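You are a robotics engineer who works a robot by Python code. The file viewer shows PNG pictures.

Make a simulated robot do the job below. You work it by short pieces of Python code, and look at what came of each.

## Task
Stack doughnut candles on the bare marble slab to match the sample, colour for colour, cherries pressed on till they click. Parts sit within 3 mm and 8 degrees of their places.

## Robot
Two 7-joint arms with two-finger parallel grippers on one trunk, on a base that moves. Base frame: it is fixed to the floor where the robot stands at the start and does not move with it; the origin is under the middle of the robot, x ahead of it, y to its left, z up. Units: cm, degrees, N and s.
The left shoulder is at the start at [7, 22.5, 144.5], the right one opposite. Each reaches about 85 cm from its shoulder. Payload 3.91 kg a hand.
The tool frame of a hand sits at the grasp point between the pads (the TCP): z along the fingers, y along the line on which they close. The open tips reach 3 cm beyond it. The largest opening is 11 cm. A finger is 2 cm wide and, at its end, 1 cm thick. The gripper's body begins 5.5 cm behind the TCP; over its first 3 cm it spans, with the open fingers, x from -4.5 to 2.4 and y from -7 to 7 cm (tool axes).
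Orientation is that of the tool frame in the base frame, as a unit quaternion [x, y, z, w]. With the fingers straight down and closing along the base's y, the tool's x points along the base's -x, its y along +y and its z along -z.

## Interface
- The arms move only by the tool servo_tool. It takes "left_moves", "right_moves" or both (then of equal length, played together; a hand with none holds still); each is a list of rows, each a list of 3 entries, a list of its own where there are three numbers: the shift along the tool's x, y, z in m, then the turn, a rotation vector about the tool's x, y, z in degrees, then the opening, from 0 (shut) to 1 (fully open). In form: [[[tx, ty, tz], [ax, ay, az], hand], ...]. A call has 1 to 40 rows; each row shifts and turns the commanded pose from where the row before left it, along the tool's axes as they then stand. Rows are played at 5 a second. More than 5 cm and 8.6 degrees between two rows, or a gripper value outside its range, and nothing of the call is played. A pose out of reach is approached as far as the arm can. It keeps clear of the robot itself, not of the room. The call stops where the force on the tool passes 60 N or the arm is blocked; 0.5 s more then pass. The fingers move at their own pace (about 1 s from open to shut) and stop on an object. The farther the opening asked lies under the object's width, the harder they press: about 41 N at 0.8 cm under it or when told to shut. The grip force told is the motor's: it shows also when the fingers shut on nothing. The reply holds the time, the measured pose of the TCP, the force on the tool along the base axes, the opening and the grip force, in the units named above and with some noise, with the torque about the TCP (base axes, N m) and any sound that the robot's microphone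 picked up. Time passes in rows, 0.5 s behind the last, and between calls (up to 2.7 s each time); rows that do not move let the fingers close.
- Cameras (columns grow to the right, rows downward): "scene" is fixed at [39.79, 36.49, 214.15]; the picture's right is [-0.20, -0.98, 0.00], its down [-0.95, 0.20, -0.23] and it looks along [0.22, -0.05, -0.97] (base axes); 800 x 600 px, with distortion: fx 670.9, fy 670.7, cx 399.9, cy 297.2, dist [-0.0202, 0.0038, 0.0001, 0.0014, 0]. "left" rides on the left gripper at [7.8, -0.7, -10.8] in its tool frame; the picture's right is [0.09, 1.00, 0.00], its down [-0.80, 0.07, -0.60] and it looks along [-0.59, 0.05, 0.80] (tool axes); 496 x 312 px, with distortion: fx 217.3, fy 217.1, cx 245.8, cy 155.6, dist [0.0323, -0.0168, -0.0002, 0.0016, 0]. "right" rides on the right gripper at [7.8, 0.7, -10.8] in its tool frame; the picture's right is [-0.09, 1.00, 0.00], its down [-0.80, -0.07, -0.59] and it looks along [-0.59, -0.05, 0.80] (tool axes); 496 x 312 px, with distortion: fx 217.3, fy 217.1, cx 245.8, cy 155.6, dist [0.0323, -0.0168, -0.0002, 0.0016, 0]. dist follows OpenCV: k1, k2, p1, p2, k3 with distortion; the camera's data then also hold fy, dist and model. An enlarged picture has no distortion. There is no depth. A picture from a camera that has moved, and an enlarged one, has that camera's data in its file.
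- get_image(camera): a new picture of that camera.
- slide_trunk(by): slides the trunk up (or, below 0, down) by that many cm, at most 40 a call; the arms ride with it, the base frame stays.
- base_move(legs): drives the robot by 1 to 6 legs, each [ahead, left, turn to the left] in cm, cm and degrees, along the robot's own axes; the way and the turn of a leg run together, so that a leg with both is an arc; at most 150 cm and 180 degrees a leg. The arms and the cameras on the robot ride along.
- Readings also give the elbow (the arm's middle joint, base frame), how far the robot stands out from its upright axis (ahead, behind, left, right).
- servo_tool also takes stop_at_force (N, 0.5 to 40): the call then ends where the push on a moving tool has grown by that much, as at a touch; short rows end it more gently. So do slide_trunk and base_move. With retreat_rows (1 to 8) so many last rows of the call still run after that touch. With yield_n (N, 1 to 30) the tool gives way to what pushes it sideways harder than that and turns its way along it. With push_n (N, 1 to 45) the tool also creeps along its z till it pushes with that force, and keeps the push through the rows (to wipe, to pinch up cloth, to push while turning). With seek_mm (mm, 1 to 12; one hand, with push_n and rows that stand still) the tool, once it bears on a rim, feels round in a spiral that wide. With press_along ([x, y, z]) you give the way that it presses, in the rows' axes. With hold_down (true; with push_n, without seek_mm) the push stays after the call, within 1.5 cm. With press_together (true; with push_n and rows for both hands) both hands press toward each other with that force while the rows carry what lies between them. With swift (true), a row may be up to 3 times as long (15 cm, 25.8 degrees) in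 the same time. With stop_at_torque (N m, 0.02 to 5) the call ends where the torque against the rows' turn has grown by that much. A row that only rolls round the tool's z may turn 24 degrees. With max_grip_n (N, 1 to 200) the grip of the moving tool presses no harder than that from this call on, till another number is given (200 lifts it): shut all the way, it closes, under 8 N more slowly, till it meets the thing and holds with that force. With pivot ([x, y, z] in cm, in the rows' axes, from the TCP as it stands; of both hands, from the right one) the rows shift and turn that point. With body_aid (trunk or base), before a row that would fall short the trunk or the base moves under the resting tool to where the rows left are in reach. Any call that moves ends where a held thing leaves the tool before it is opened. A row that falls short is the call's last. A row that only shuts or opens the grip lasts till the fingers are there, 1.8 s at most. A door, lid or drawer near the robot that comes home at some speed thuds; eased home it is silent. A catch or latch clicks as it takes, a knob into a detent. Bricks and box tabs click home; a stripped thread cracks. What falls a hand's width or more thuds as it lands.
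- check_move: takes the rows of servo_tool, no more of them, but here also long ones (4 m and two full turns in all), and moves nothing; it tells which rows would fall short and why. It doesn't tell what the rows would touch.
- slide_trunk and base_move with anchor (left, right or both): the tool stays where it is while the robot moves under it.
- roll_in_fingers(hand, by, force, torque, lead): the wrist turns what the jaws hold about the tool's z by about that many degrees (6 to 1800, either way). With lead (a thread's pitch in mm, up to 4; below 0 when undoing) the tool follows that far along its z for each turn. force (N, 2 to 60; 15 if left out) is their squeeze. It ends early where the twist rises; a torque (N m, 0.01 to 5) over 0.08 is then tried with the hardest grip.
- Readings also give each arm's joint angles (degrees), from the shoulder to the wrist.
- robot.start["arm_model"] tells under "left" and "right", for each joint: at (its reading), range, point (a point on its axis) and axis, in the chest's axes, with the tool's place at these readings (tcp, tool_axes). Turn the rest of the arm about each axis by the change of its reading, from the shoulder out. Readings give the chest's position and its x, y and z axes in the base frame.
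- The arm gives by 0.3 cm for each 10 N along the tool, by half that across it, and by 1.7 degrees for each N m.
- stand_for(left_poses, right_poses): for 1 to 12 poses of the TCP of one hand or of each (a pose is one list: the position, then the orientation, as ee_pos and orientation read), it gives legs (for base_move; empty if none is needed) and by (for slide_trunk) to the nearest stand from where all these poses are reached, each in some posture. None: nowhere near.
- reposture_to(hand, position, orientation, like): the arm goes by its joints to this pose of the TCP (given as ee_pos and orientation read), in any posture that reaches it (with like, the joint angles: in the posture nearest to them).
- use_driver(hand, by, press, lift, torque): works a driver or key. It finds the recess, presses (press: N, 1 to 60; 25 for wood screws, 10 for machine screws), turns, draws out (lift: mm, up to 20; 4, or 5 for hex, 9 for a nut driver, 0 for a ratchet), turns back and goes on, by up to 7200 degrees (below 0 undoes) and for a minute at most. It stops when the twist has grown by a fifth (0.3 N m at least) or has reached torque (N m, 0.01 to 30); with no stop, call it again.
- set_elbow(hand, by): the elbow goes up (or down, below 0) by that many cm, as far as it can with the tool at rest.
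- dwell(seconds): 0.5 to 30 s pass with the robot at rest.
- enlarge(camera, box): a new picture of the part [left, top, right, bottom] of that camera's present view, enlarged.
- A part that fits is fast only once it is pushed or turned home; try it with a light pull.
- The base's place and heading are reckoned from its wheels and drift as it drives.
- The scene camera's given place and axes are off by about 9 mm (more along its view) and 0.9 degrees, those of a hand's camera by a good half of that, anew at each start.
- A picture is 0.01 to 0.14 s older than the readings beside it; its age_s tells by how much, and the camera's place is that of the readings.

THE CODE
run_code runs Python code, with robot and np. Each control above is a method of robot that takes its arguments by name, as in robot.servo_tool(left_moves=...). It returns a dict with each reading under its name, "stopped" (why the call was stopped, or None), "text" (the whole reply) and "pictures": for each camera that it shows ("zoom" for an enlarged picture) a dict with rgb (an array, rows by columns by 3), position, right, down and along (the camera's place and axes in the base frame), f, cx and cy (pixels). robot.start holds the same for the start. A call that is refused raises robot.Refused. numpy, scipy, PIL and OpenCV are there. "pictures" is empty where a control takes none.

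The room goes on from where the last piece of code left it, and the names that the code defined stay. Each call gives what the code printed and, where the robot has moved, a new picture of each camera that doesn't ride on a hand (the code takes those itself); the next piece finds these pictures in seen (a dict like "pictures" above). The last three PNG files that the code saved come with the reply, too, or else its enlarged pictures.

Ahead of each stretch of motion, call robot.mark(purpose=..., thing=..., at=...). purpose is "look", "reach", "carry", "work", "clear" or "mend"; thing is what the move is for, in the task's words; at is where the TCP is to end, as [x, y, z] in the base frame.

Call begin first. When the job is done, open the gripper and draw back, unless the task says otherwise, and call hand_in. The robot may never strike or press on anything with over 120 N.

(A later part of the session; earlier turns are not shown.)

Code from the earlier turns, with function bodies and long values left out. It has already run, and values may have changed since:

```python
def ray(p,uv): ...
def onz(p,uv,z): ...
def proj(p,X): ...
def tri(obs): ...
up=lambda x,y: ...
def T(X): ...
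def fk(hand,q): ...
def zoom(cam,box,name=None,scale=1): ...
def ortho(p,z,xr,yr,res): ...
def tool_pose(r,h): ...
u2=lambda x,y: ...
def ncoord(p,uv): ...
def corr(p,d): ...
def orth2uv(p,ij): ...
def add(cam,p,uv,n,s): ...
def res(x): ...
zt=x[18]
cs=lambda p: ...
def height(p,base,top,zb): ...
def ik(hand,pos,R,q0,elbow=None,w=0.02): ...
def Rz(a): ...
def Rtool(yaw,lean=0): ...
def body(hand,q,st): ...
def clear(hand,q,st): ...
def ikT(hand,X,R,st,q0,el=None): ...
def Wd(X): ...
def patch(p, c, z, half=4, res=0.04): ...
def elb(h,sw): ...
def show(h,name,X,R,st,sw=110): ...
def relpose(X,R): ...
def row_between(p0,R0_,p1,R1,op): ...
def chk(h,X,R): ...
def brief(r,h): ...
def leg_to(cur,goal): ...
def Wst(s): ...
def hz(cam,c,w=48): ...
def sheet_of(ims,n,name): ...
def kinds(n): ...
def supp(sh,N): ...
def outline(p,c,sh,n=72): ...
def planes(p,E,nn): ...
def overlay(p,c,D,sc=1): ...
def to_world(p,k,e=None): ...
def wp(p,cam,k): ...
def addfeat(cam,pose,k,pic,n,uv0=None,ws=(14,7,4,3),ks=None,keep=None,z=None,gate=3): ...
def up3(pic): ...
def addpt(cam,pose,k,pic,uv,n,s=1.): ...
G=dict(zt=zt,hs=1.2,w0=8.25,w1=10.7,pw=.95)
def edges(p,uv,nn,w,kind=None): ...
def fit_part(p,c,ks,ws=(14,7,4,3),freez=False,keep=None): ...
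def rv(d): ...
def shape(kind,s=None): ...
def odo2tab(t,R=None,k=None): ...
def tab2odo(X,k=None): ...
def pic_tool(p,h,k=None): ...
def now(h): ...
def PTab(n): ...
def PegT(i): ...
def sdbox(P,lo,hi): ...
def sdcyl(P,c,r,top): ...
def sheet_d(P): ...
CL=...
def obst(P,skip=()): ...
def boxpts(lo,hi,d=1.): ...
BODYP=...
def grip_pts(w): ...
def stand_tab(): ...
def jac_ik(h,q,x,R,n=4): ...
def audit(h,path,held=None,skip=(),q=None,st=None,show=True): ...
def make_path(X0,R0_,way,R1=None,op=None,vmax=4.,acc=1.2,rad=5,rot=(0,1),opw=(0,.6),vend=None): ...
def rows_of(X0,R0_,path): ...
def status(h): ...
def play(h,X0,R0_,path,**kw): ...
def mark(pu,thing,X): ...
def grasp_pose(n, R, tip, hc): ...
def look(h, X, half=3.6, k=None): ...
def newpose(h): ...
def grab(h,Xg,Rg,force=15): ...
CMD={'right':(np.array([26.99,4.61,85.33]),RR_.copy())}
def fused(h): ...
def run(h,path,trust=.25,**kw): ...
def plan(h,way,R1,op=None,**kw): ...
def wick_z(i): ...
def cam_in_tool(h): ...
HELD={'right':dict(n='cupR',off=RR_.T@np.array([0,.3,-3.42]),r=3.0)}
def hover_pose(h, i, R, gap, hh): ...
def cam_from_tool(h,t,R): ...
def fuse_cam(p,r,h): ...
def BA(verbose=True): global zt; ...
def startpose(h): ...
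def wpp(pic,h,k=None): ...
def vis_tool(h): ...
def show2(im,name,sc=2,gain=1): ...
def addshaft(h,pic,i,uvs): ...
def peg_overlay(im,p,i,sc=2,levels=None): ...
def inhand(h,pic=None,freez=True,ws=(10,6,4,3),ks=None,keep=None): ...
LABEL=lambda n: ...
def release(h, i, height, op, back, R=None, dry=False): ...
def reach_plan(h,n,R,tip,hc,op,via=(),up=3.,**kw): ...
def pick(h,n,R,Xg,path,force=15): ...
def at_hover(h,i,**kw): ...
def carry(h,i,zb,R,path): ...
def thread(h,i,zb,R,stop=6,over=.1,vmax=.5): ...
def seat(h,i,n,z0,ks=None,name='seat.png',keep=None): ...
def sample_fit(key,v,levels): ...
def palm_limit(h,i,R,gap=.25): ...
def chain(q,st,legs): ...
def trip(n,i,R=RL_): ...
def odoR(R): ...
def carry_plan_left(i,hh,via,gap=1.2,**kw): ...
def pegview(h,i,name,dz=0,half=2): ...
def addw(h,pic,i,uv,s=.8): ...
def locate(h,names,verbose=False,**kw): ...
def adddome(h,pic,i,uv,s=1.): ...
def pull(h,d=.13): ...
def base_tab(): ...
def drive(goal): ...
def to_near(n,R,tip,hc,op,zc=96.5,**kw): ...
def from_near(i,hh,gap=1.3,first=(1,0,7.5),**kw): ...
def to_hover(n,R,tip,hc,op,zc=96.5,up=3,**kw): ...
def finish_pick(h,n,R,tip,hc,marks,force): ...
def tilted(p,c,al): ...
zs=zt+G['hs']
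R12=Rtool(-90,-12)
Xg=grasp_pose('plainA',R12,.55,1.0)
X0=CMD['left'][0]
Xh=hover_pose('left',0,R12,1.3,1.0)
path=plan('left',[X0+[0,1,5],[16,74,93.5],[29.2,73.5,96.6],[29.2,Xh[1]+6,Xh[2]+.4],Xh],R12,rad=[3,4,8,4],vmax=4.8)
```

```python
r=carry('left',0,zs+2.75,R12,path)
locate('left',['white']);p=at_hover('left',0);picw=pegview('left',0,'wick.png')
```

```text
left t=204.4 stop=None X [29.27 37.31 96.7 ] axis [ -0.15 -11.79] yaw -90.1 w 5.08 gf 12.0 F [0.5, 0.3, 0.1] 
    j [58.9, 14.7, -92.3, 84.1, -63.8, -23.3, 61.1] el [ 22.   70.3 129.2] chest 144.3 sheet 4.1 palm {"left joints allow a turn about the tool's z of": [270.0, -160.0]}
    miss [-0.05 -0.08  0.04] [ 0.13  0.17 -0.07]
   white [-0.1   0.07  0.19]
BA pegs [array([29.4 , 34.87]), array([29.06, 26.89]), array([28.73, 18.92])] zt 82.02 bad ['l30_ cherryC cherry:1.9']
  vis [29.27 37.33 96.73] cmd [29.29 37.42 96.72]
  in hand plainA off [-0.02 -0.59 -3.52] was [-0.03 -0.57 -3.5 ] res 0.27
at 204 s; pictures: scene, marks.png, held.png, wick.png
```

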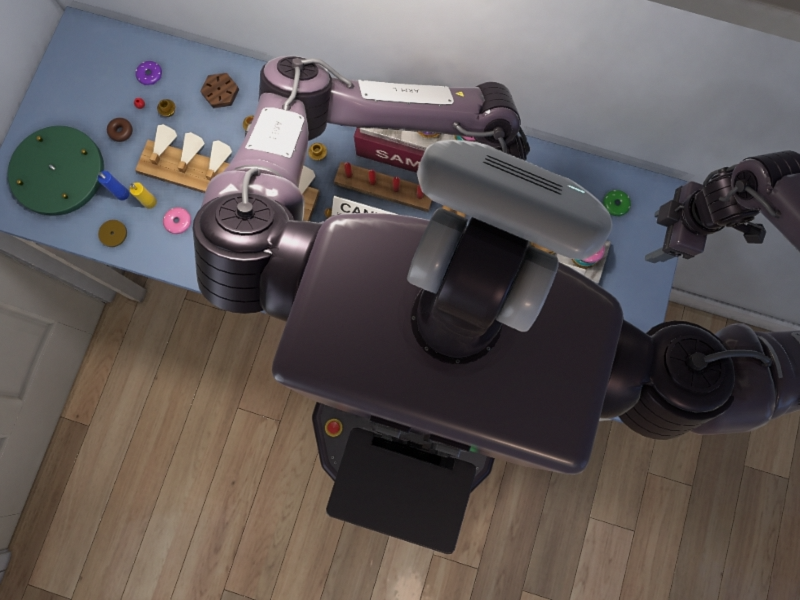

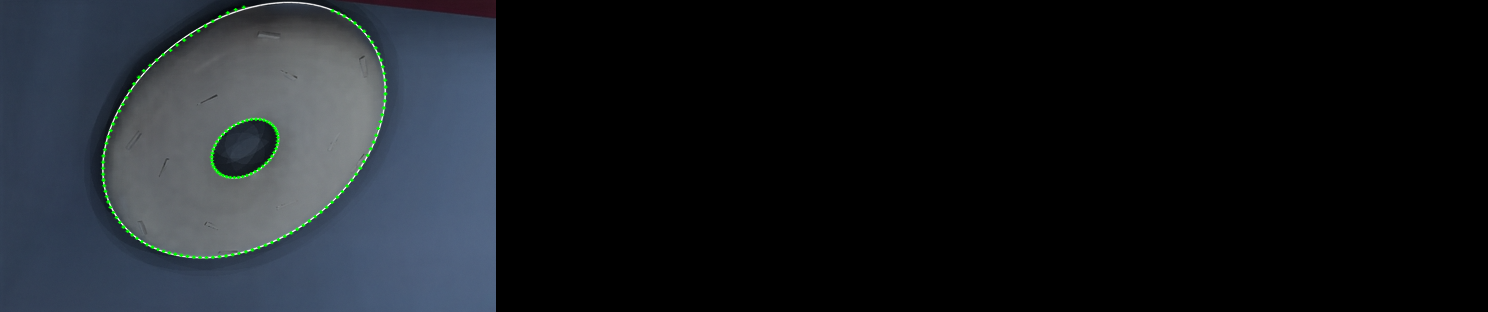

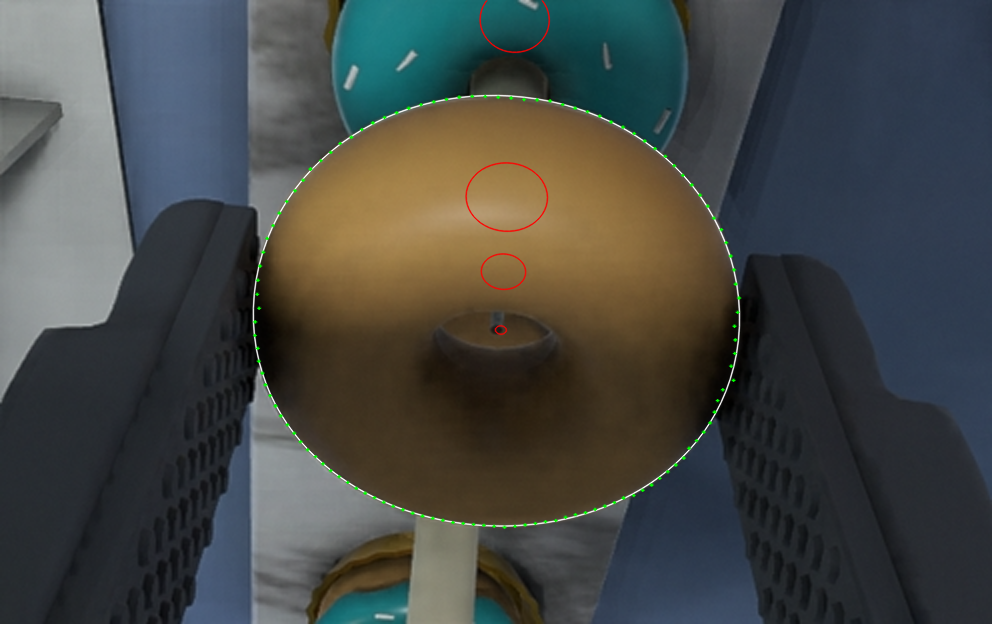

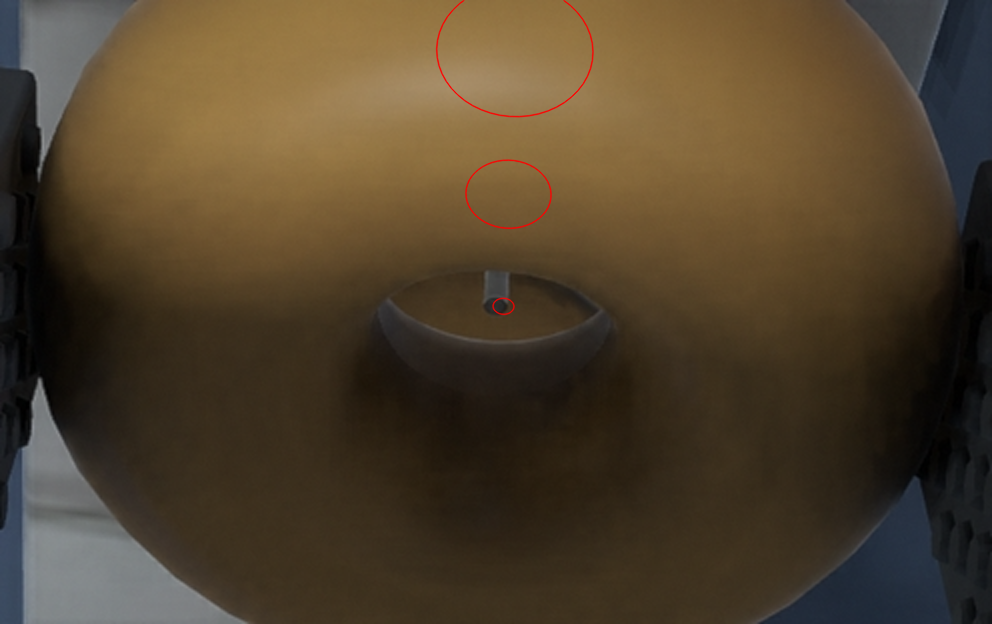

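```python
addw('left',picw,0,(496,306));BA(False);zs=zt+G['hs']
def thread(h,i,zb,R,stop=6,over=.1,vmax=.5,comp=(0,0)):
    CMD[h]=(vis_tool(h)[0],CMD[h][1]);o=R@HELD[h]['off'];c=CMD[h][0]+o
    top=np.r_[PegT(i)+comp,min(wick_z(i)+.25,c[2])]-o;end=np.r_[PegT(i)+comp,zb-over]-o
    path=plan(h,[top,end],R,rad=.5,vmax=vmax,acc=.5,vend=.4)
    audit(h,[(X,R_,2*HELD[h]['r']/11) for X,R_,_ in path])
    r=run(h,path,**({'stop_at_force':stop} if stop else {}));print('  bottom at',CMD[h][0]+o-[0,0,zs],'wanted',zb-zs)
    startpose(h);pic=look(h,CMD[h][0]+o+[0,0,.6],3.6);show2(pic['rgb'],'seat.png');return r
r=thread('left',0,zs+2.8,R12,stop=None,over=0,vmax=1.2,comp=(0,.06))
```

```text
BA pegs [array([29.4 , 34.87]), array([29.06, 26.89]), array([28.73, 18.91])] zt 82.02 bad ['l30_ cherryC cherry:1.9']
  audit 9 rows [((0.33, 8), 'stack0'), ((2.19, 8), 'peg0'), ((3.41, 8), 'slab')] ikerr 0.0 q [ 54.   9. -97.  70. -54. -22.  53.]
left t=206.6 stop=None X [29.46 35.33 90.36] axis [ -0.17 -11.93] yaw -90.0 w 5.08 gf 12.3 F [1.0, -2.5, 0.8] 
    j [54.0, 8.5, -96.0, 70.8, -54.9, -22.7, 53.0] el [ 20.9  67.4 126.6] chest 144.3 sheet 5.0 j6 {"left joints allow a turn about the tool's z of": [260.0, -210.0]}
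    miss [-0.03 -0.14  0.11] [-0.03  0.17 -0.06]
  bottom at [29.39 34.89  2.83] wanted 2.799999999999997
at 207 s; pictures: scene, seat.png
```

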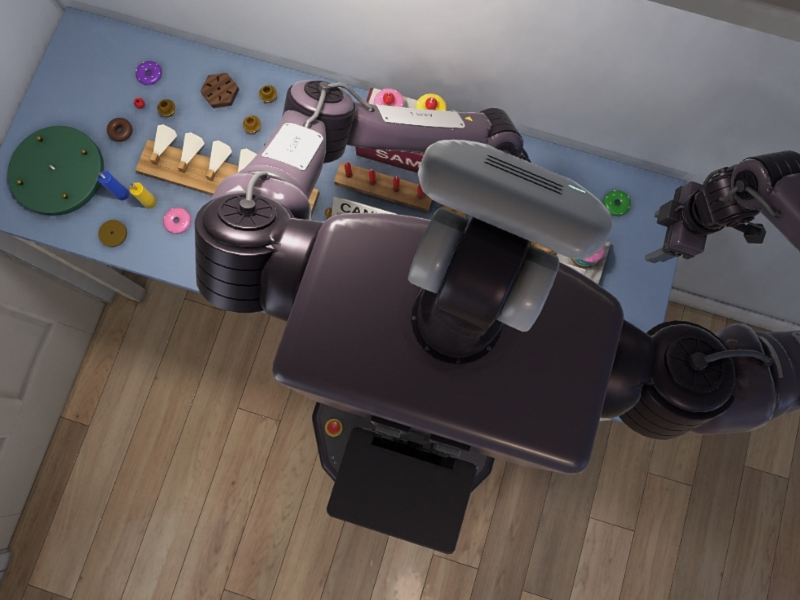

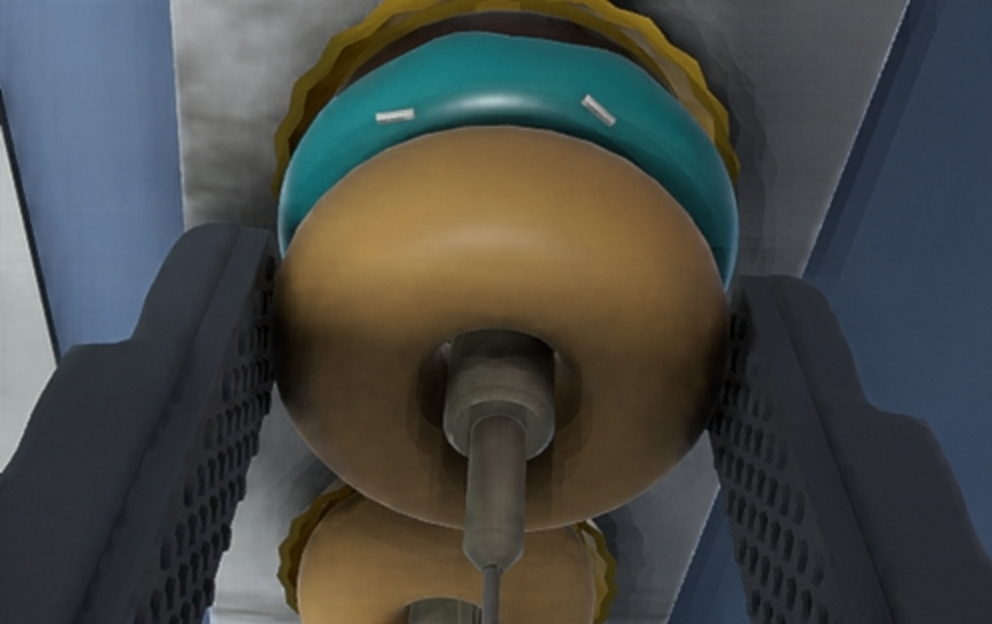

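```python
r=release('left',0,4.8,7.0,[[0,.6,3],[0,4,5]])
startpose('left');p=seat('left',0,'plainA',2.75)
print(CL)
for yaw in (-130,-110,-90,-70,-55,-45,-35,-20,0):
    R=Rtool(yaw,-8);Xg=grasp_pose('pinkA',R,.17,.3);print(yaw,end=' ')
    audit('left',make_path(CMD['left'][0],CMD['left'][1],[[29.2,45,96.5],[29.2,75,96.5],Xg+[0,0,8],Xg],R,(7.2/11,7.2/11),rad=[4,11,3],rot=(.55,.9)))
```

```text
audit 6 rows [((0.5, 1), 'stack0'), ((2.42, 5), 'box'), ((2.9, 1), 'peg0'), ((3.43, 0), 'slab')] ikerr 0.0 q [ 57.  19. -93.  85. -61. -23.  57.]
left t=209.4 stop=None X [29.39 39.73 95.18] axis [ -0.15 -12.04] yaw -90.0 w 6.97 gf 0.1 F [0.3, 0.8, -0.2] 
    j [58.1, 18.5, -93.5, 85.4, -61.0, -22.9, 58.3] el [ 21.3  72.3 129. ] chest 144.2 sheet 4.9 palm {"left joints allow a turn about the tool's z of": [260.0, -200.0]}
    miss [-0.09  0.22 -0.07] [-0.04  0.15 -0.11]
  seat plainA [-0.05 -0.03  2.72]
[('green', array([42.05, 14.64]), 2.8, 82.9146695813843), ('blue', array([44.42, 73.31]), 2.8, 82.9146695813843), ('hold1', array([ 34.53, 109.23]), 1.9, 84.1146695813843), ('hold2', array([43.68, 90.16]), 1.9, 84.1146695813843), ('hold3', array([36.09, 90.98]), 1.9, 84.1146695813843), ('hold4', array([34.4 , 76.02]), 1.9, 84.1146695813843), ('hex', array([ 41.44, 100.06]), 4, 83.9146695813843), ('disc', array([ 14.74, 125.64]), 10, 84.9146695813843), ('plate', array([  5.94, 110.03]), 2.9, 82.4146695813843), ('knob', array([22.13, 69.09]), 1.2, 85.4146695813843), ('bluecandle', array([ 14.5, 111.4]), 1.3, 93.5), ('yelcandle', array([ 14.5, 105.5]), 1.2, 93), ('cherry_r', array([28.73, 18.92]), 1.1, 91.00140927136465), ('bladetop', array([ 27., 107.]), 3, 87.5), ('bl76.5', array([27. , 76.5]), 3, 87.5), ('bl82.6', array([27. , 82.6]), 3, 87.5), ('bl88.7', array([27. , 88.7]), 3, 87.5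), ('bl94.8', array([27. , 94.8]), 3, 87.5), ('bl101', array([ 27, 101]), 3, 87.5)]
-130   audit 21 rows [((0.04, 20), 'table'), ((0.8, 19), 'pinkA'), ((0.83, 20), 'yelcandle'), ((1.49, 20), 'blades'), ((2.19, 0), 'box'), ((2.36, 20), 'arm-yelcandle'), ((2.37, 20), 'bluecandle')] ikerr 0.0 q [  43.   74. -111.   65.  -29.   18.  -40.]
-110   audit 21 rows [((-0.26, 20), 'bluecandle'), ((0.04, 20), 'table'), ((0.71, 20), 'yelcandle'), ((0.8, 19), 'pinkA'), ((1.04, 20), 'blades'), ((2.19, 0), 'box'), ((2.23, 20), 'arm-yelcandle')] ikerr 0.0 q [  41.   75. -110.   65.  -25.   20.  -20.]
-90   audit 21 rows [((-0.26, 20), 'bluecandle'), ((0.04, 20), 'table'), ((0.8, 19), 'pinkA'), ((0.83, 20), 'yelcandle'), ((1.23, 19), 'blades'), ((2.19, 0), 'box'), ((2.33, 20), 'arm-yelcandle')] ikerr 0.0 q [  40.   76. -111.   66.  -20.   20.    1.]
-70   audit 21 rows [((0.04, 20), 'table'), ((0.62, 20), 'yelcandle'), ((0.8, 19), 'pinkA'), ((1.27, 19), 'blades'), ((2.19, 0), 'box'), ((2.49, 20), 'bluecandle'), ((2.64, 20), 'arm-yelcandle')] ikerr 0.0 q [  39.   78. -111.   68.  -15.   19.   22.]
-55   audit 21 rows [((-0.07, 19), 'yelcandle'), ((0.04, 20), 'table'), ((0.8, 19), 'pinkA'), ((1.71, 20), 'blades'), ((2.19, 0), 'box'), ((2.99, 20), 'arm-yelcandle')] ikerr 0.0 q [  38.   78. -112.   70.  -12.   17.   38.]
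-45   audit 21 rows [((0.04, 20), 'table'), ((0.24, 19), 'yelcandle'), ((0.8, 19), 'pinkA'), ((2.17, 19), 'blades'), ((2.19, 0), 'box'), ((3.25, 20), 'arm-yelcandle')] ikerr 0.0 q [  38.   79. -112.   71.  -10.   15.   48.]
-35   audit 23 rows [((0.04, 22), 'table'), ((0.54, 22), 'yelcandle'), ((0.8, 21), 'pinkA'), ((2.19, 0), 'box'), ((2.77, 22), 'blades')] ikerr 0.0 q [  38.   79. -113.   72.   -9.   13.   58.]
-20   audit 27 rows [((0.04, 26), 'table'), ((0.8, 25), 'pinkA'), ((0.83, 24), 'yelcandle'), ((2.19, 0), 'box')] ikerr 0.0 q [  38.   80. -113.   74.   -7.   10.   73.]
0   audit 33 rows [((0.04, 32), 'table'), ((0.8, 31), 'pinkA'), ((1.13, 32), 'yelcandle'), ((2.19, 0), 'box')] ikerr 0.0 q [  38.   81. -113.   76.   -7.    5.   93.]
at 209 s; pictures: scene, seat.png
```

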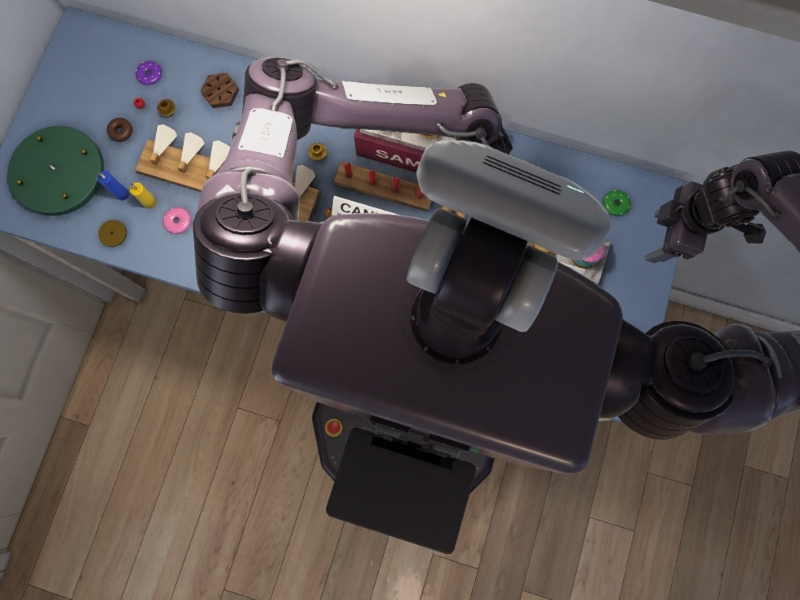

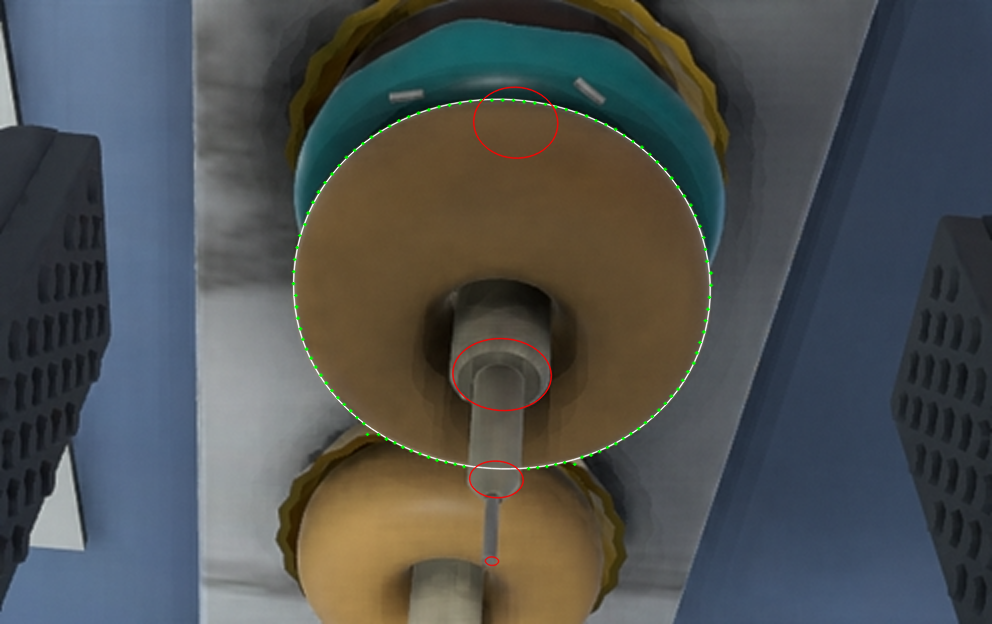

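```python
print(np.round([BODYP.min(0),BODYP.max(0)],1),len(BODYP))
for zlo in np.arange(-20,-5,1.5):
    m=(BODYP[:,2]>=zlo)&(BODYP[:,2]<zlo+1.5)
    if m.any(): print(zlo,BODYP[m,:2].min(0).round(1),BODYP[m,:2].max(0).round(1))
for lean in (-4,0,4,8):
  for yaw in (-110,-100,-90):
    R=Rtool(yaw,lean);Xg=grasp_pose('pinkA',R,.17,.3);print(lean,yaw,end=' ')
    audit('left',make_path(CMD['left'][0],CMD['left'][1],[[29.2,45,96.5],[29.2,75,96.5],Xg+[0,0,8],Xg],R,(7.2/11,7.2/11),rad=[4,11,3],rot=(.55,.9)))
  R=Rtool(-90,lean);off=R.T@(np.r_[PTab('pinkA'),zt]-grasp_pose('pinkA',R,.17,.3));Xe=np.r_[PegT(0),zs+4.35]-R@off
  pp=make_path(CMD['left'][0],CMD['left'][1],[Xe+[0,2,5],Xe],R,(7.2/11,7.2/11),rot=(0,.4));print('   peg',end=' ');audit('left',pp);print(robot.check_move(left_moves=rows_of(*CMD['left'],pp))['text'])
```

```text
[[ -4.5  -4.9 -14.5]
 [ 10.3   4.9  -5.5]] 626
-15.5 [ 6.  -2.8] [10.3  2.8]
-14.0 [-2.4 -4.9] [10.3  4.9]
-12.5 [-2.4 -4.9] [10.3  4.9]
-11.0 [-4.5 -4.9] [10.3  4.9]
-9.5 [-4.5 -4.9] [2.4 4.9]
-8.0 [-4.5 -4.9] [2.4 4.9]
-6.5 [-4.5 -4.9] [2.4 4.9]
-4 -110   audit 21 rows [((0.1, 20), 'table'), ((0.71, 20), 'bluecandle'), ((0.8, 19), 'pinkA'), ((1.13, 20), 'blades'), ((1.22, 20), 'yelcandle'), ((2.19, 0), 'box'), ((3.03, 20), 'arm-yelcandle')] ikerr 0.0 q [  42.   77. -111.   70.  -23.   13.  -19.]
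-4 -100   audit 21 rows [((0.1, 20), 'table'), ((0.8, 19), 'pinkA'), ((0.81, 20), 'bluecandle'), ((1.11, 20), 'blades'), ((1.23, 20), 'yelcandle'), ((2.19, 0), 'box'), ((3.04, 20), 'arm-yelcandle')] ikerr 0.0 q [  41.   77. -111.   70.  -22.   13.   -9.]
-4 -90   audit 21 rows [((0.1, 20), 'table'), ((0.71, 20), 'bluecandle'), ((0.8, 19), 'pinkA'), ((1.23, 19), 'blades'), ((1.28, 20), 'yelcandle'), ((2.19, 0), 'box'), ((3.08, 20), 'arm-yelcandle')] ikerr 0.0 q [  41.   77. -111.   70.  -21.   13.    1.]
   peg   audit 5 rows [((0.6, 4), 'stack0'), ((2.75, 0), 'box'), ((3.0, 4), 'peg0')] ikerr 0.0 q [ 57.   2. -97.  66. -64. -24.  59.]
every row is in reach
0 -110   audit 21 rows [((0.17, 20), 'table'), ((0.8, 19), 'pinkA'), ((1.2, 19), 'blades'), ((1.79, 20), 'yelcandle'), ((1.82, 20), 'bluecandle'), ((2.19, 0), 'box')] ikerr 0.0 q [  42.   78. -112.   73.  -21.    7.  -18.]
0 -100   audit 21 rows [((0.17, 20), 'table'), ((0.8, 20), 'pinkA'), ((1.14, 20), 'blades'), ((1.79, 20), 'yelcandle'), ((1.94, 20), 'bluecandle'), ((2.19, 0), 'box')] ikerr 0.0 q [  42.   78. -111.   73.  -21.    7.   -8.]
0 -90   audit 21 rows [((0.17, 20), 'table'), ((0.8, 19), 'pinkA'), ((1.23, 19), 'blades'), ((1.79, 20), 'yelcandle'), ((1.82, 20), 'bluecandle'), ((2.19, 0), 'box')] ikerr 0.0 q [  41.   78. -111.   73.  -21.    7.    2.]
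   peg   audit 5 rows [((0.6, 4), 'stack0'), ((2.81, 0), 'box'), ((3.0, 4), 'peg0')] ikerr 0.0 q [ 57.  -2. -98.  61. -67. -25.  61.]
every row is in reach
4 -110   audit 21 rows [((0.1, 20), 'table'), ((0.8, 19), 'pinkA'), ((1.24, 20), 'blades'), ((2.19, 0), 'box'), ((2.25, 20), 'yelcandle'), ((2.94, 20), 'bluecandle')] ikerr 0.0 q [  42.   79. -113.   77.  -19.    0.  -17.]
4 -100   audit 21 rows [((0.1, 20), 'table'), ((0.8, 19), 'pinkA'), ((1.16, 20), 'blades'), ((2.19, 0), 'box'), ((2.24, 20), 'yelcandle'), ((3.07, 20), 'bluecandle')] ikerr 0.0 q [  42.   79. -112.   77.  -20.    0.   -7.]
4 -90   audit 21 rows [((0.1, 20), 'table'), ((0.8, 19), 'pinkA'), ((1.23, 19), 'blades'), ((2.19, 0), 'box'), ((2.24, 20), 'yelcandle'), ((2.93, 20), 'bluecandle')] ikerr 0.0 q [  42.   78. -111.   76.  -21.    0.    3.]
   peg   audit 6 rows [((0.6, 5), 'stack0'), ((2.8, 0), 'box'), ((3.0, 5), 'peg0'), ((3.44, 5), 'peg1')] ikerr 0.0 q [ 58.  -7. -99.  56. -71. -25.  63.]
every row is in reach
8 -110   audit 21 rows [((0.04, 20), 'table'), ((0.8, 19), 'pinkA'), ((1.27, 19), 'blades'), ((2.19, 0), 'box'), ((2.75, 20), 'yelcandle')] ikerr 0.0 q [  42.   79. -113.   80.  -17.   -6.  -16.]
8 -100   audit 21 rows [((0.04, 20), 'table'), ((0.8, 19), 'pinkA'), ((1.18, 20), 'blades'), ((2.19, 0), 'box'), ((2.75, 20), 'yelcandle')] ikerr 0.0 q [  42.   79. -112.   79.  -19.   -6.   -6.]
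8 -90   audit 21 rows [((0.04, 20), 'table'), ((0.8, 19), 'pinkA'), ((1.23, 19), 'blades'), ((2.19, 0), 'box'), ((2.73, 20), 'yelcandle')] ikerr 0.0 q [  42.   78. -111.   79.  -22.   -6.    4.]
   peg   audit 7 rows [((0.6, 6), 'stack0'), ((2.78, 6), 'peg1'), ((2.79, 0), 'box'), ((3.0, 6), 'peg0')] ikerr 0.0 q [  58.  -12. -101.   50.  -74.  -25.   63.]
every row is in reach
at 209 s; pictures: scene
```

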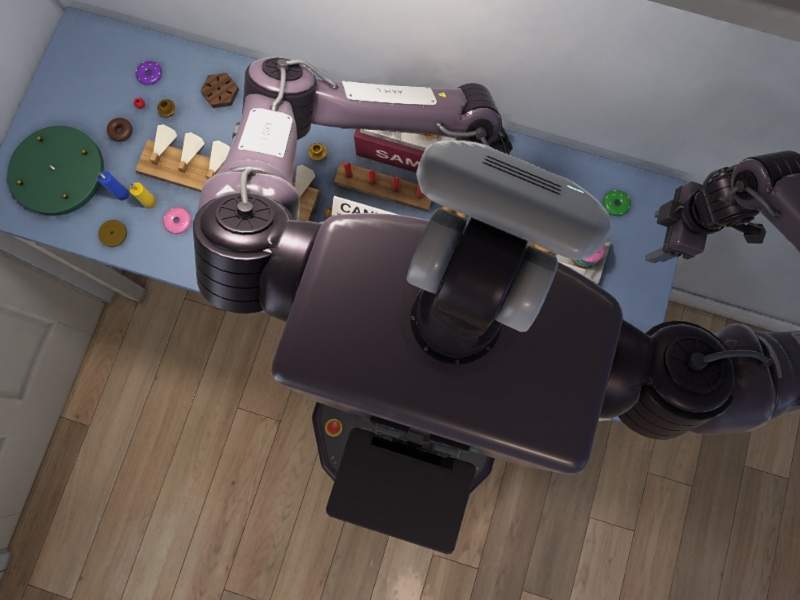

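```python
RP=Rtool(-90,4)
Xg,path=to_hover('pinkA',RP,.15,.3,7.2,up=3.5)
mark('reach',LABEL('pinkA'),Xg);r=run('left',path)
locate('left',['pinkA'])
g=robot.get_image(camera='left')['pictures']['left'];show2(g['rgb'],'wide.png')
```

```text
audit 22 rows [((0.08, 21), 'table'), ((0.8, 20), 'pinkA'), ((1.23, 19), 'blades'), ((2.22, 21), 'yelcandle'), ((2.28, 0), 'box'), ((2.92, 21), 'bluecandle'), ((3.16, 12), 'bl88.7')] ikerr 0.0 q [  41.   78. -111.   76.  -21.    0.    3.]
every row is in reach
left t=215.0 stop=None X [12.37 98.17 88.64] axis [0.25 3.74] yaw -90.1 w 7.24 gf 0.1 F [0.3, -0.1, 0.2] 
    j [38.9, 85.1, -102.4, 84.2, -26.2, -2.5, 0.6] el [ -0.7  94.3 140.6] chest 144.3 sheet 26.3 j5 {"left joints allow a turn about the tool's z of": [170.0, -170.0]}
    miss [ 0.25 -0.08 -0.06] [-0.26 -0.23 -0.02]
   pinkA [-0.05 -0.02  0.1 ]
BA pegs [array([29.4 , 34.87]), array([29.06, 26.89]), array([28.73, 18.91])] zt 82.03 bad ['l30_ cherryC cherry:1.9']
  vis [12.42 98.23 88.6 ] cmd [12.23 98.34 88.65]
at 215 s; pictures: scene, marks.png, wide.png
```

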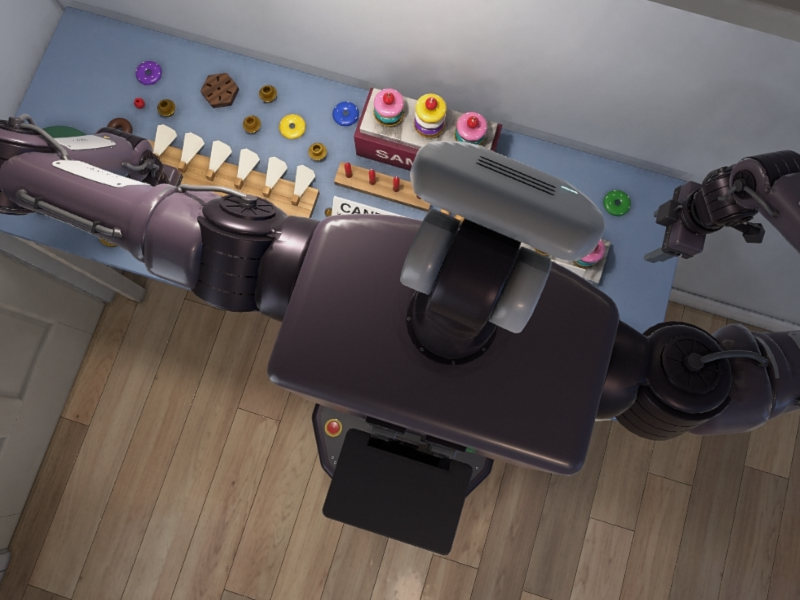

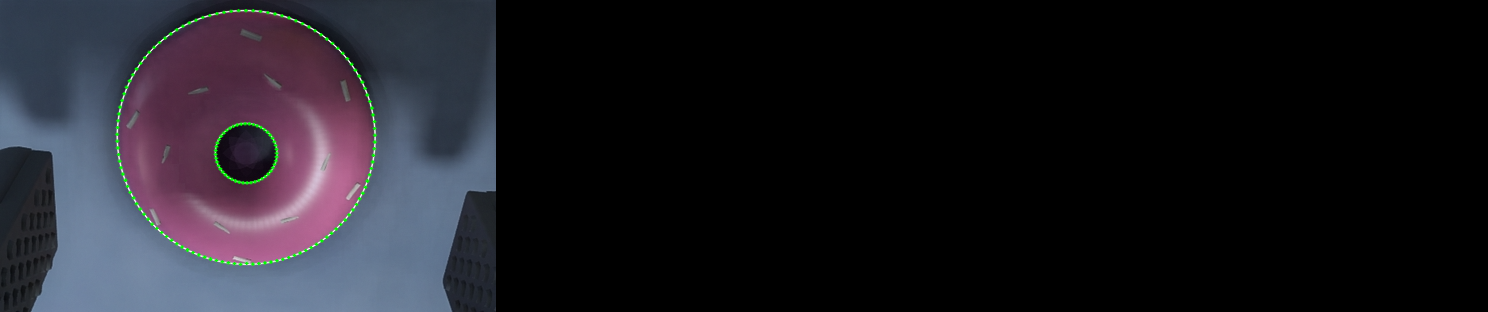

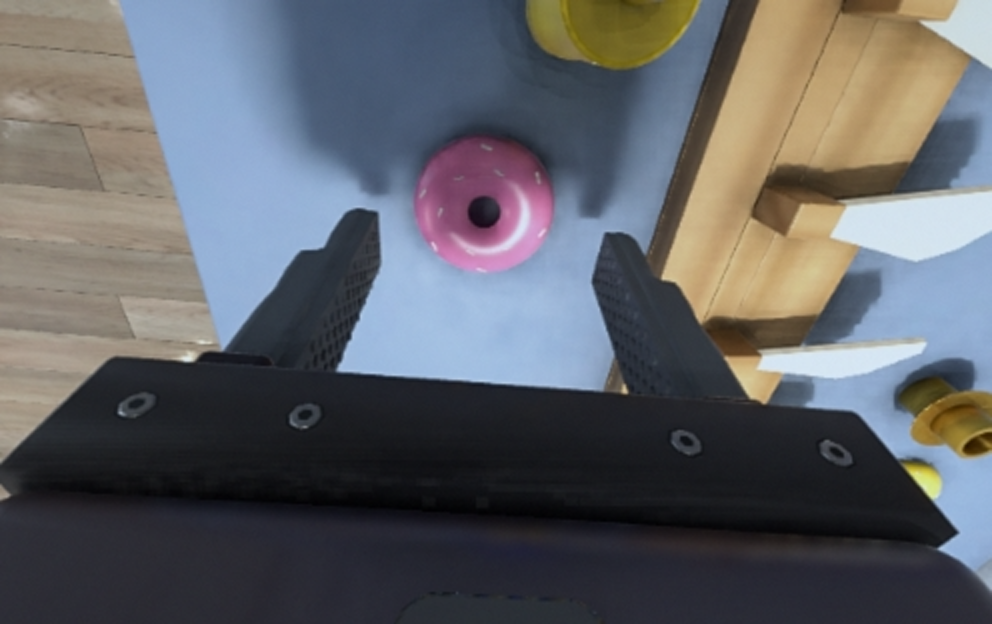

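```python
p=wpp(g,'left');print(T(p['position']))
for uv in [(527,10),(533,35),(548,53),(570,62)]: print('base',T(onz(p,u2(*uv),zt)))
for z in (88,89,90,91,92,93):
    P=np.array([T(onz(p,u2(*uv),z)) for uv in [(562,10),(572,45),(595,65),(620,69),(655,60),(685,35),(701,2)]])[:,:2]
    A=np.c_[2*P,np.ones(len(P))];s=np.linalg.lstsq(A,(P**2).sum(1),rcond=None)[0];print(z,s[:2],np.sqrt(s[2]+s[:2]@s[:2]))
```

```text
[ 11.82 104.47  99.05]
base [ 12.95 105.15  82.03]
base [ 13.24 104.51  82.03]
base [ 13.81 104.06  82.03]
base [ 14.6  103.87  82.03]
88 [ 14.63 105.49] 1.4676759411401004
89 [ 14.38 105.39] 1.3348582640502575
90 [ 14.12 105.3 ] 1.202040586962824
91 [ 13.87 105.21] 1.069222909877847
92 [ 13.61 105.12] 0.9364052327924869
93 [ 13.36 105.03] 0.8035875557008946
at 215 s; pictures: none, as the robot has not moved
```

```python
r=finish_pick('left','pinkA',RP,.14,.3,['pinkA'],12)
def from_near(i,hh,R,gap=1.3,first=(1,0,7.5),**kw):
    X0=CMD['left'][0];Xh=hover_pose('left',i,R,gap,hh) if hh else np.r_[PegT(i),wick_z(i)+gap]-R@HELD['left']['off']
    zc=Xh[2]+.4
    path=plan('left',[X0+first,[29.8,76,max(zc-1.5,96.3)],[29.4,Xh[1]+6,zc],Xh],R,**{'rad':[4,12,4],'vmax':4.8,'rot':(.08,.42),**kw});audit('left',path,held=(HELD['left']['off'],HELD['left']['r']))
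    t_=robot.check_move(left_moves=rows_of(*CMD['left'],path))['text'];print(t_);assert 'every row' in t_;return path
path=from_near(0,.55,RP,first=(0,-1,8.5))
```

```text
pinkA [-0.05 -0.04  0.1 ]
BA pegs [array([29.4 , 34.87]), array([29.06, 26.89]), array([28.73, 18.91])] zt 82.03 bad ['l30_ cherryC cherry:1.9']
  vis [12.42 98.24 88.6 ] cmd [12.23 98.34 88.65]
  audit 4 rows [((0.07, 3), 'table'), ((0.8, 2), 'pinkA'), ((1.23, 1), 'blades'), ((2.22, 3), 'yelcandle'), ((2.9, 3), 'bluecandle')] ikerr 0.0 q [  36.   78. -104.   76.  -23.   -0.    2.]
left t=217.7 stop=None X [11.93 98.34 85.17] axis [0.18 3.75] yaw -90.0 w 5.58 gf 11.5 F [0.7, -0.5, 3.1] 
    j [40.9, 79.1, -110.0, 77.7, -21.2, -0.6, 2.9] el [  1.   93.8 138.1] chest 144.2 sheet 25.6 j5 {"left joints allow a turn about the tool's z of": [180.0, -170.0]}
    miss [-0.2  -0.05  0.08] [-0.22 -0.15  0.04]
  in hand pinkA off [-0.01  0.26 -3.18] was [ 0.01  0.19 -3.13] res 0.28
  audit 20 rows [((0.89, 0), 'table'), ((1.41, 19), 'part-peg0'), ((2.09, 0), 'blades'), ((2.83, 19), 'peg0'), ((2.94, 11), 'box'), ((3.03, 0), 'yelcandle'), ((3.36, 0), 'part-yelcandle')] ikerr 0.0 q [ 61.  -3. -94.  65. -79. -27.  68.]
every row is in reach
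at 218 s; pictures: scene, marks.png, held.png
```

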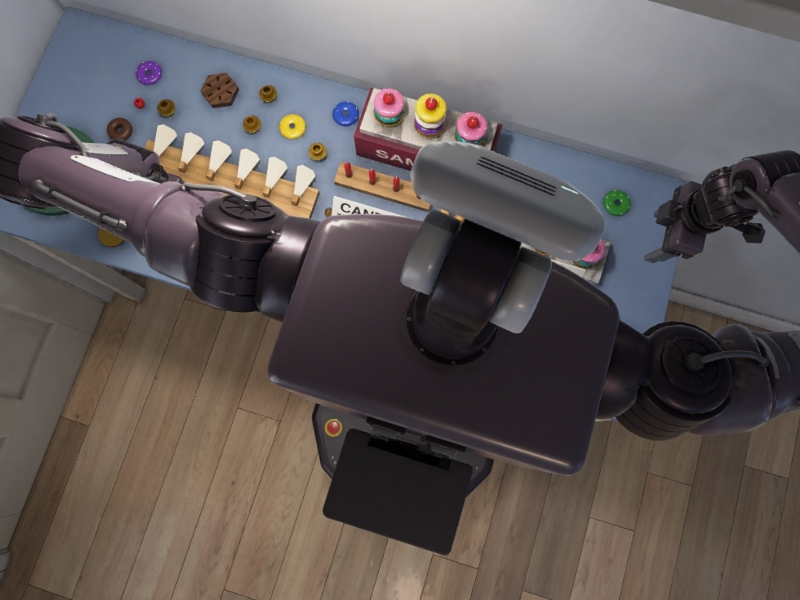

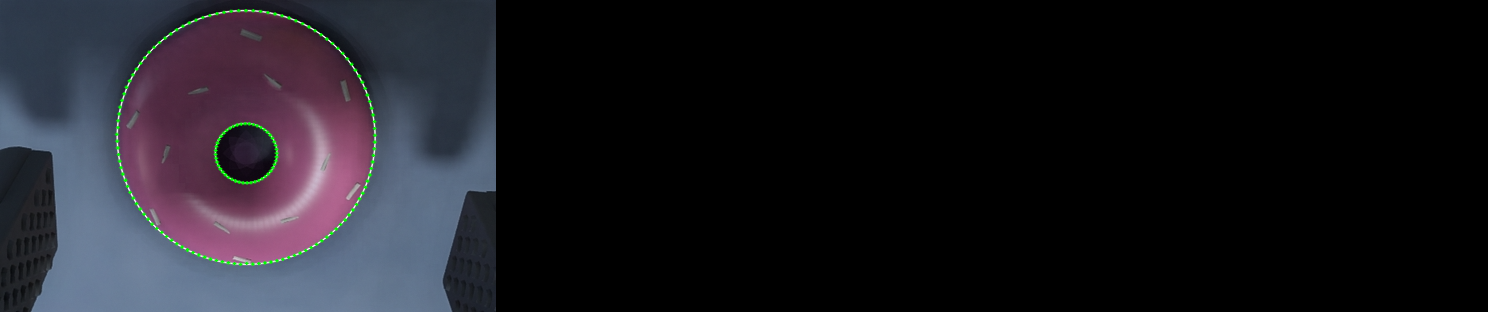

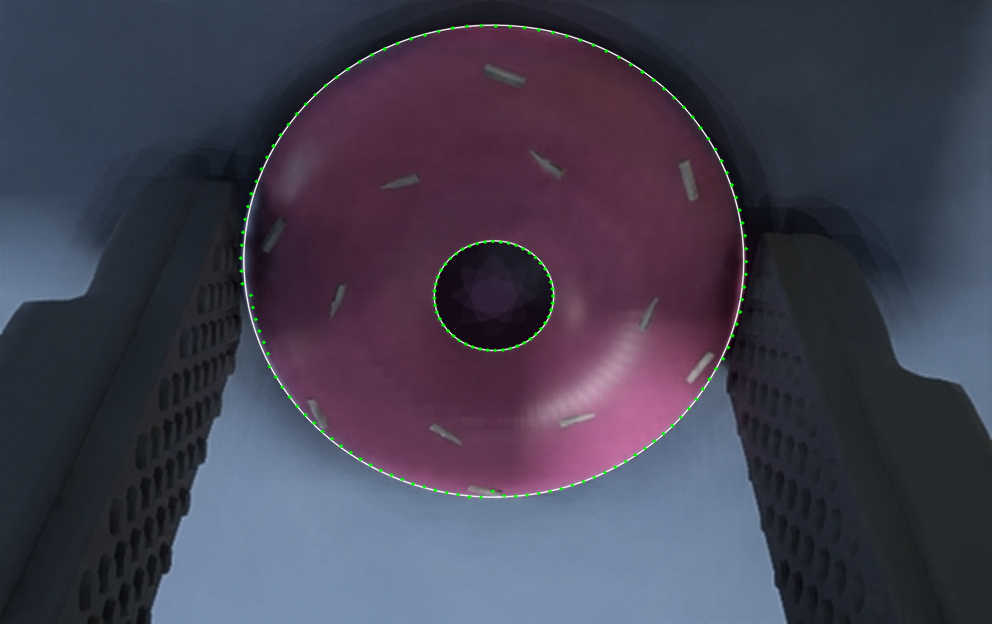

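```python
r=carry('left',0,zs+4.35,RP,path)
locate('left',['white']);p=at_hover('left',0);picw=pegview('left',0,'wick.png')
```

```text
left t=222.7 stop=None X [29.24 35.49 96.52] axis [-0.03  3.95] yaw -90.1 w 5.61 gf 11.1 F [-0.5, -0.2, 0.8] 
    j [68.5, -4.1, -105.5, 69.7, -73.5, -16.7, 75.2] el [ 24.2  60.6 132.8] chest 144.4 sheet 4.0 palm {"left joints allow a turn about the tool's z of": [190.0, -100.0]}
    miss [-0.09  0.15  0.09] [-0.05 -0.02  0.  ]
   white [-0.07 -0.11  0.1 ]
BA pegs [array([29.4 , 34.87]), array([29.06, 26.89]), array([28.73, 18.91])] zt 82.03 bad ['l30_ cherryC cherry:1.9']
  vis [29.26 35.6  96.49] cmd [29.32 35.47 96.44]
  in hand pinkA off [-0.02  0.25 -3.22] was [-0.02  0.27 -3.18] res 0.36
at 223 s; pictures: scene, marks.png, held.png, wick.png
```

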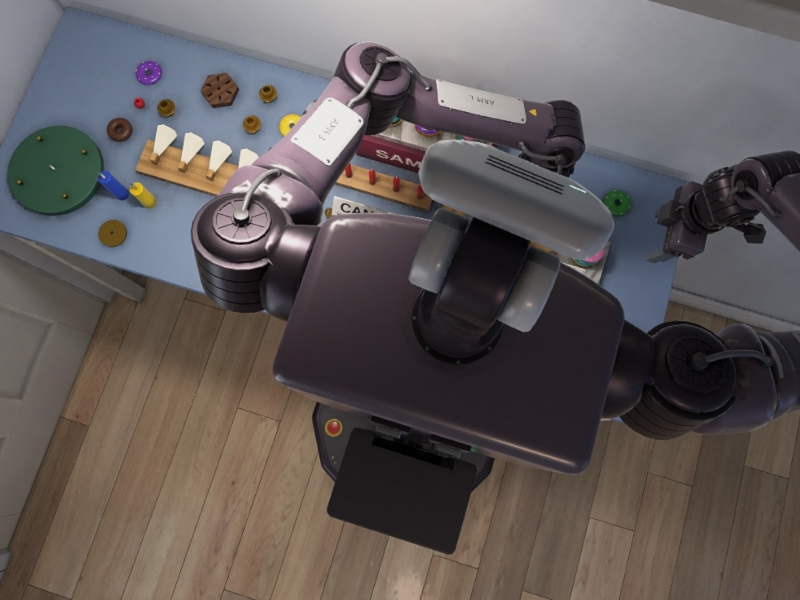

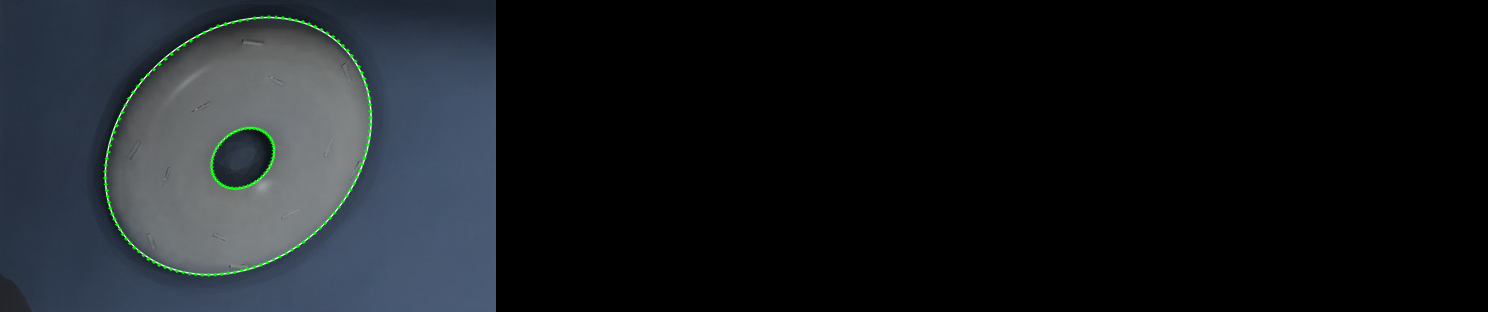

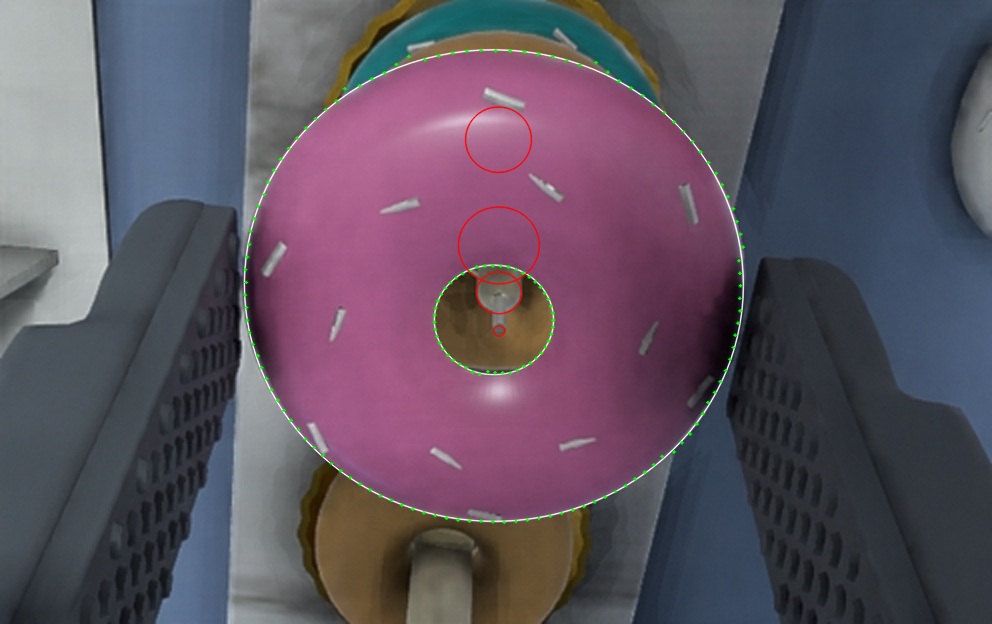

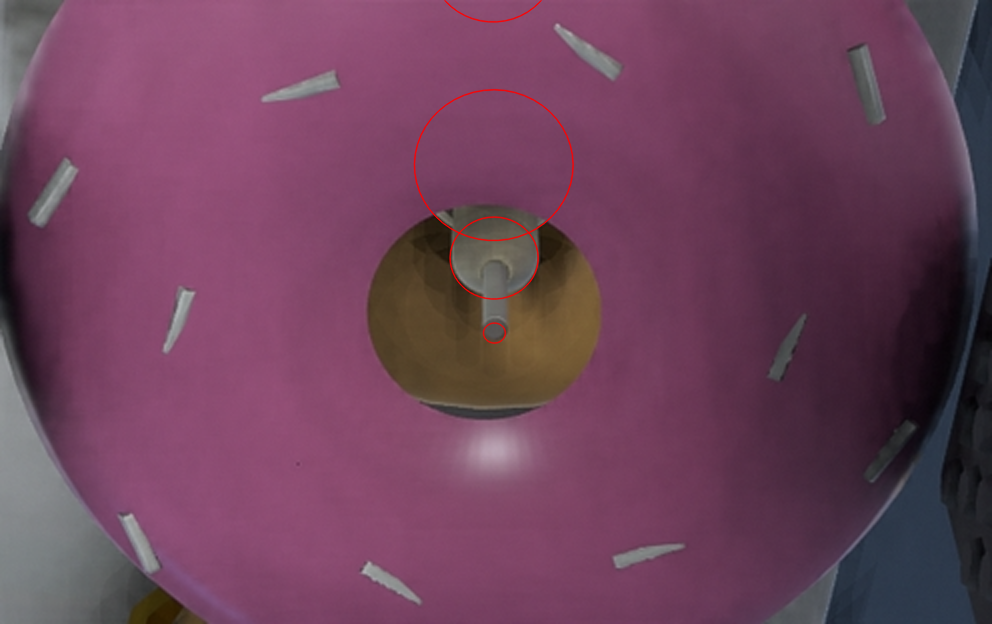

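```python
addw('left',picw,0,(495,330));BA(False);zs=zt+G['hs']
r=thread('left',0,zs+5.15,RP,stop=None,over=0,vmax=1.0,comp=(0,.05))
locate('left',['white']);p=at_hover('left',0);picw=pegview('left',0,'wick.png',dz=-1.6)
```

```text
BA pegs [array([29.4 , 34.87]), array([29.06, 26.89]), array([28.73, 18.91])] zt 82.03 bad ['l30_ cherryC cherry:1.9']
  audit 7 rows [((0.51, 6), 'stack0'), ((2.18, 6), 'peg0')] ikerr 0.0 q [  64.   -8. -109.   59.  -68.  -16.   69.]
left t=224.4 stop=None X [29.47 34.71 92.27] axis [0.02 4.1 ] yaw -90.0 w 5.61 gf 11.3 F [0.1, 0.0, 0.3] 
    j [64.1, -8.5, -108.6, 59.5, -68.4, -16.6, 70.0] el [ 22.8  58.2 131. ] chest 144.4 sheet 6.2 j6 {"left joints allow a turn about the tool's z of": [130.0, -150.0]}
    miss [0.08 0.03 0.01] [ 0.1  -0.03  0.03]
  bottom at [29.42 34.93  5.15] wanted 5.150000000000006
   white [-0.01  0.06  0.08]
BA pegs [array([29.4 , 34.87]), array([29.06, 26.89]), array([28.73, 18.91])] zt 82.03 bad ['l30_ cherryC cherry:1.9']
  vis [29.44 34.67 92.28] cmd [29.44 34.68 92.3 ]
  in hand pinkA off [-0.02  0.25 -3.23] was [-0.02  0.25 -3.22] res 0.37
at 224 s; pictures: scene, marks.png, held.png, wick.png
```

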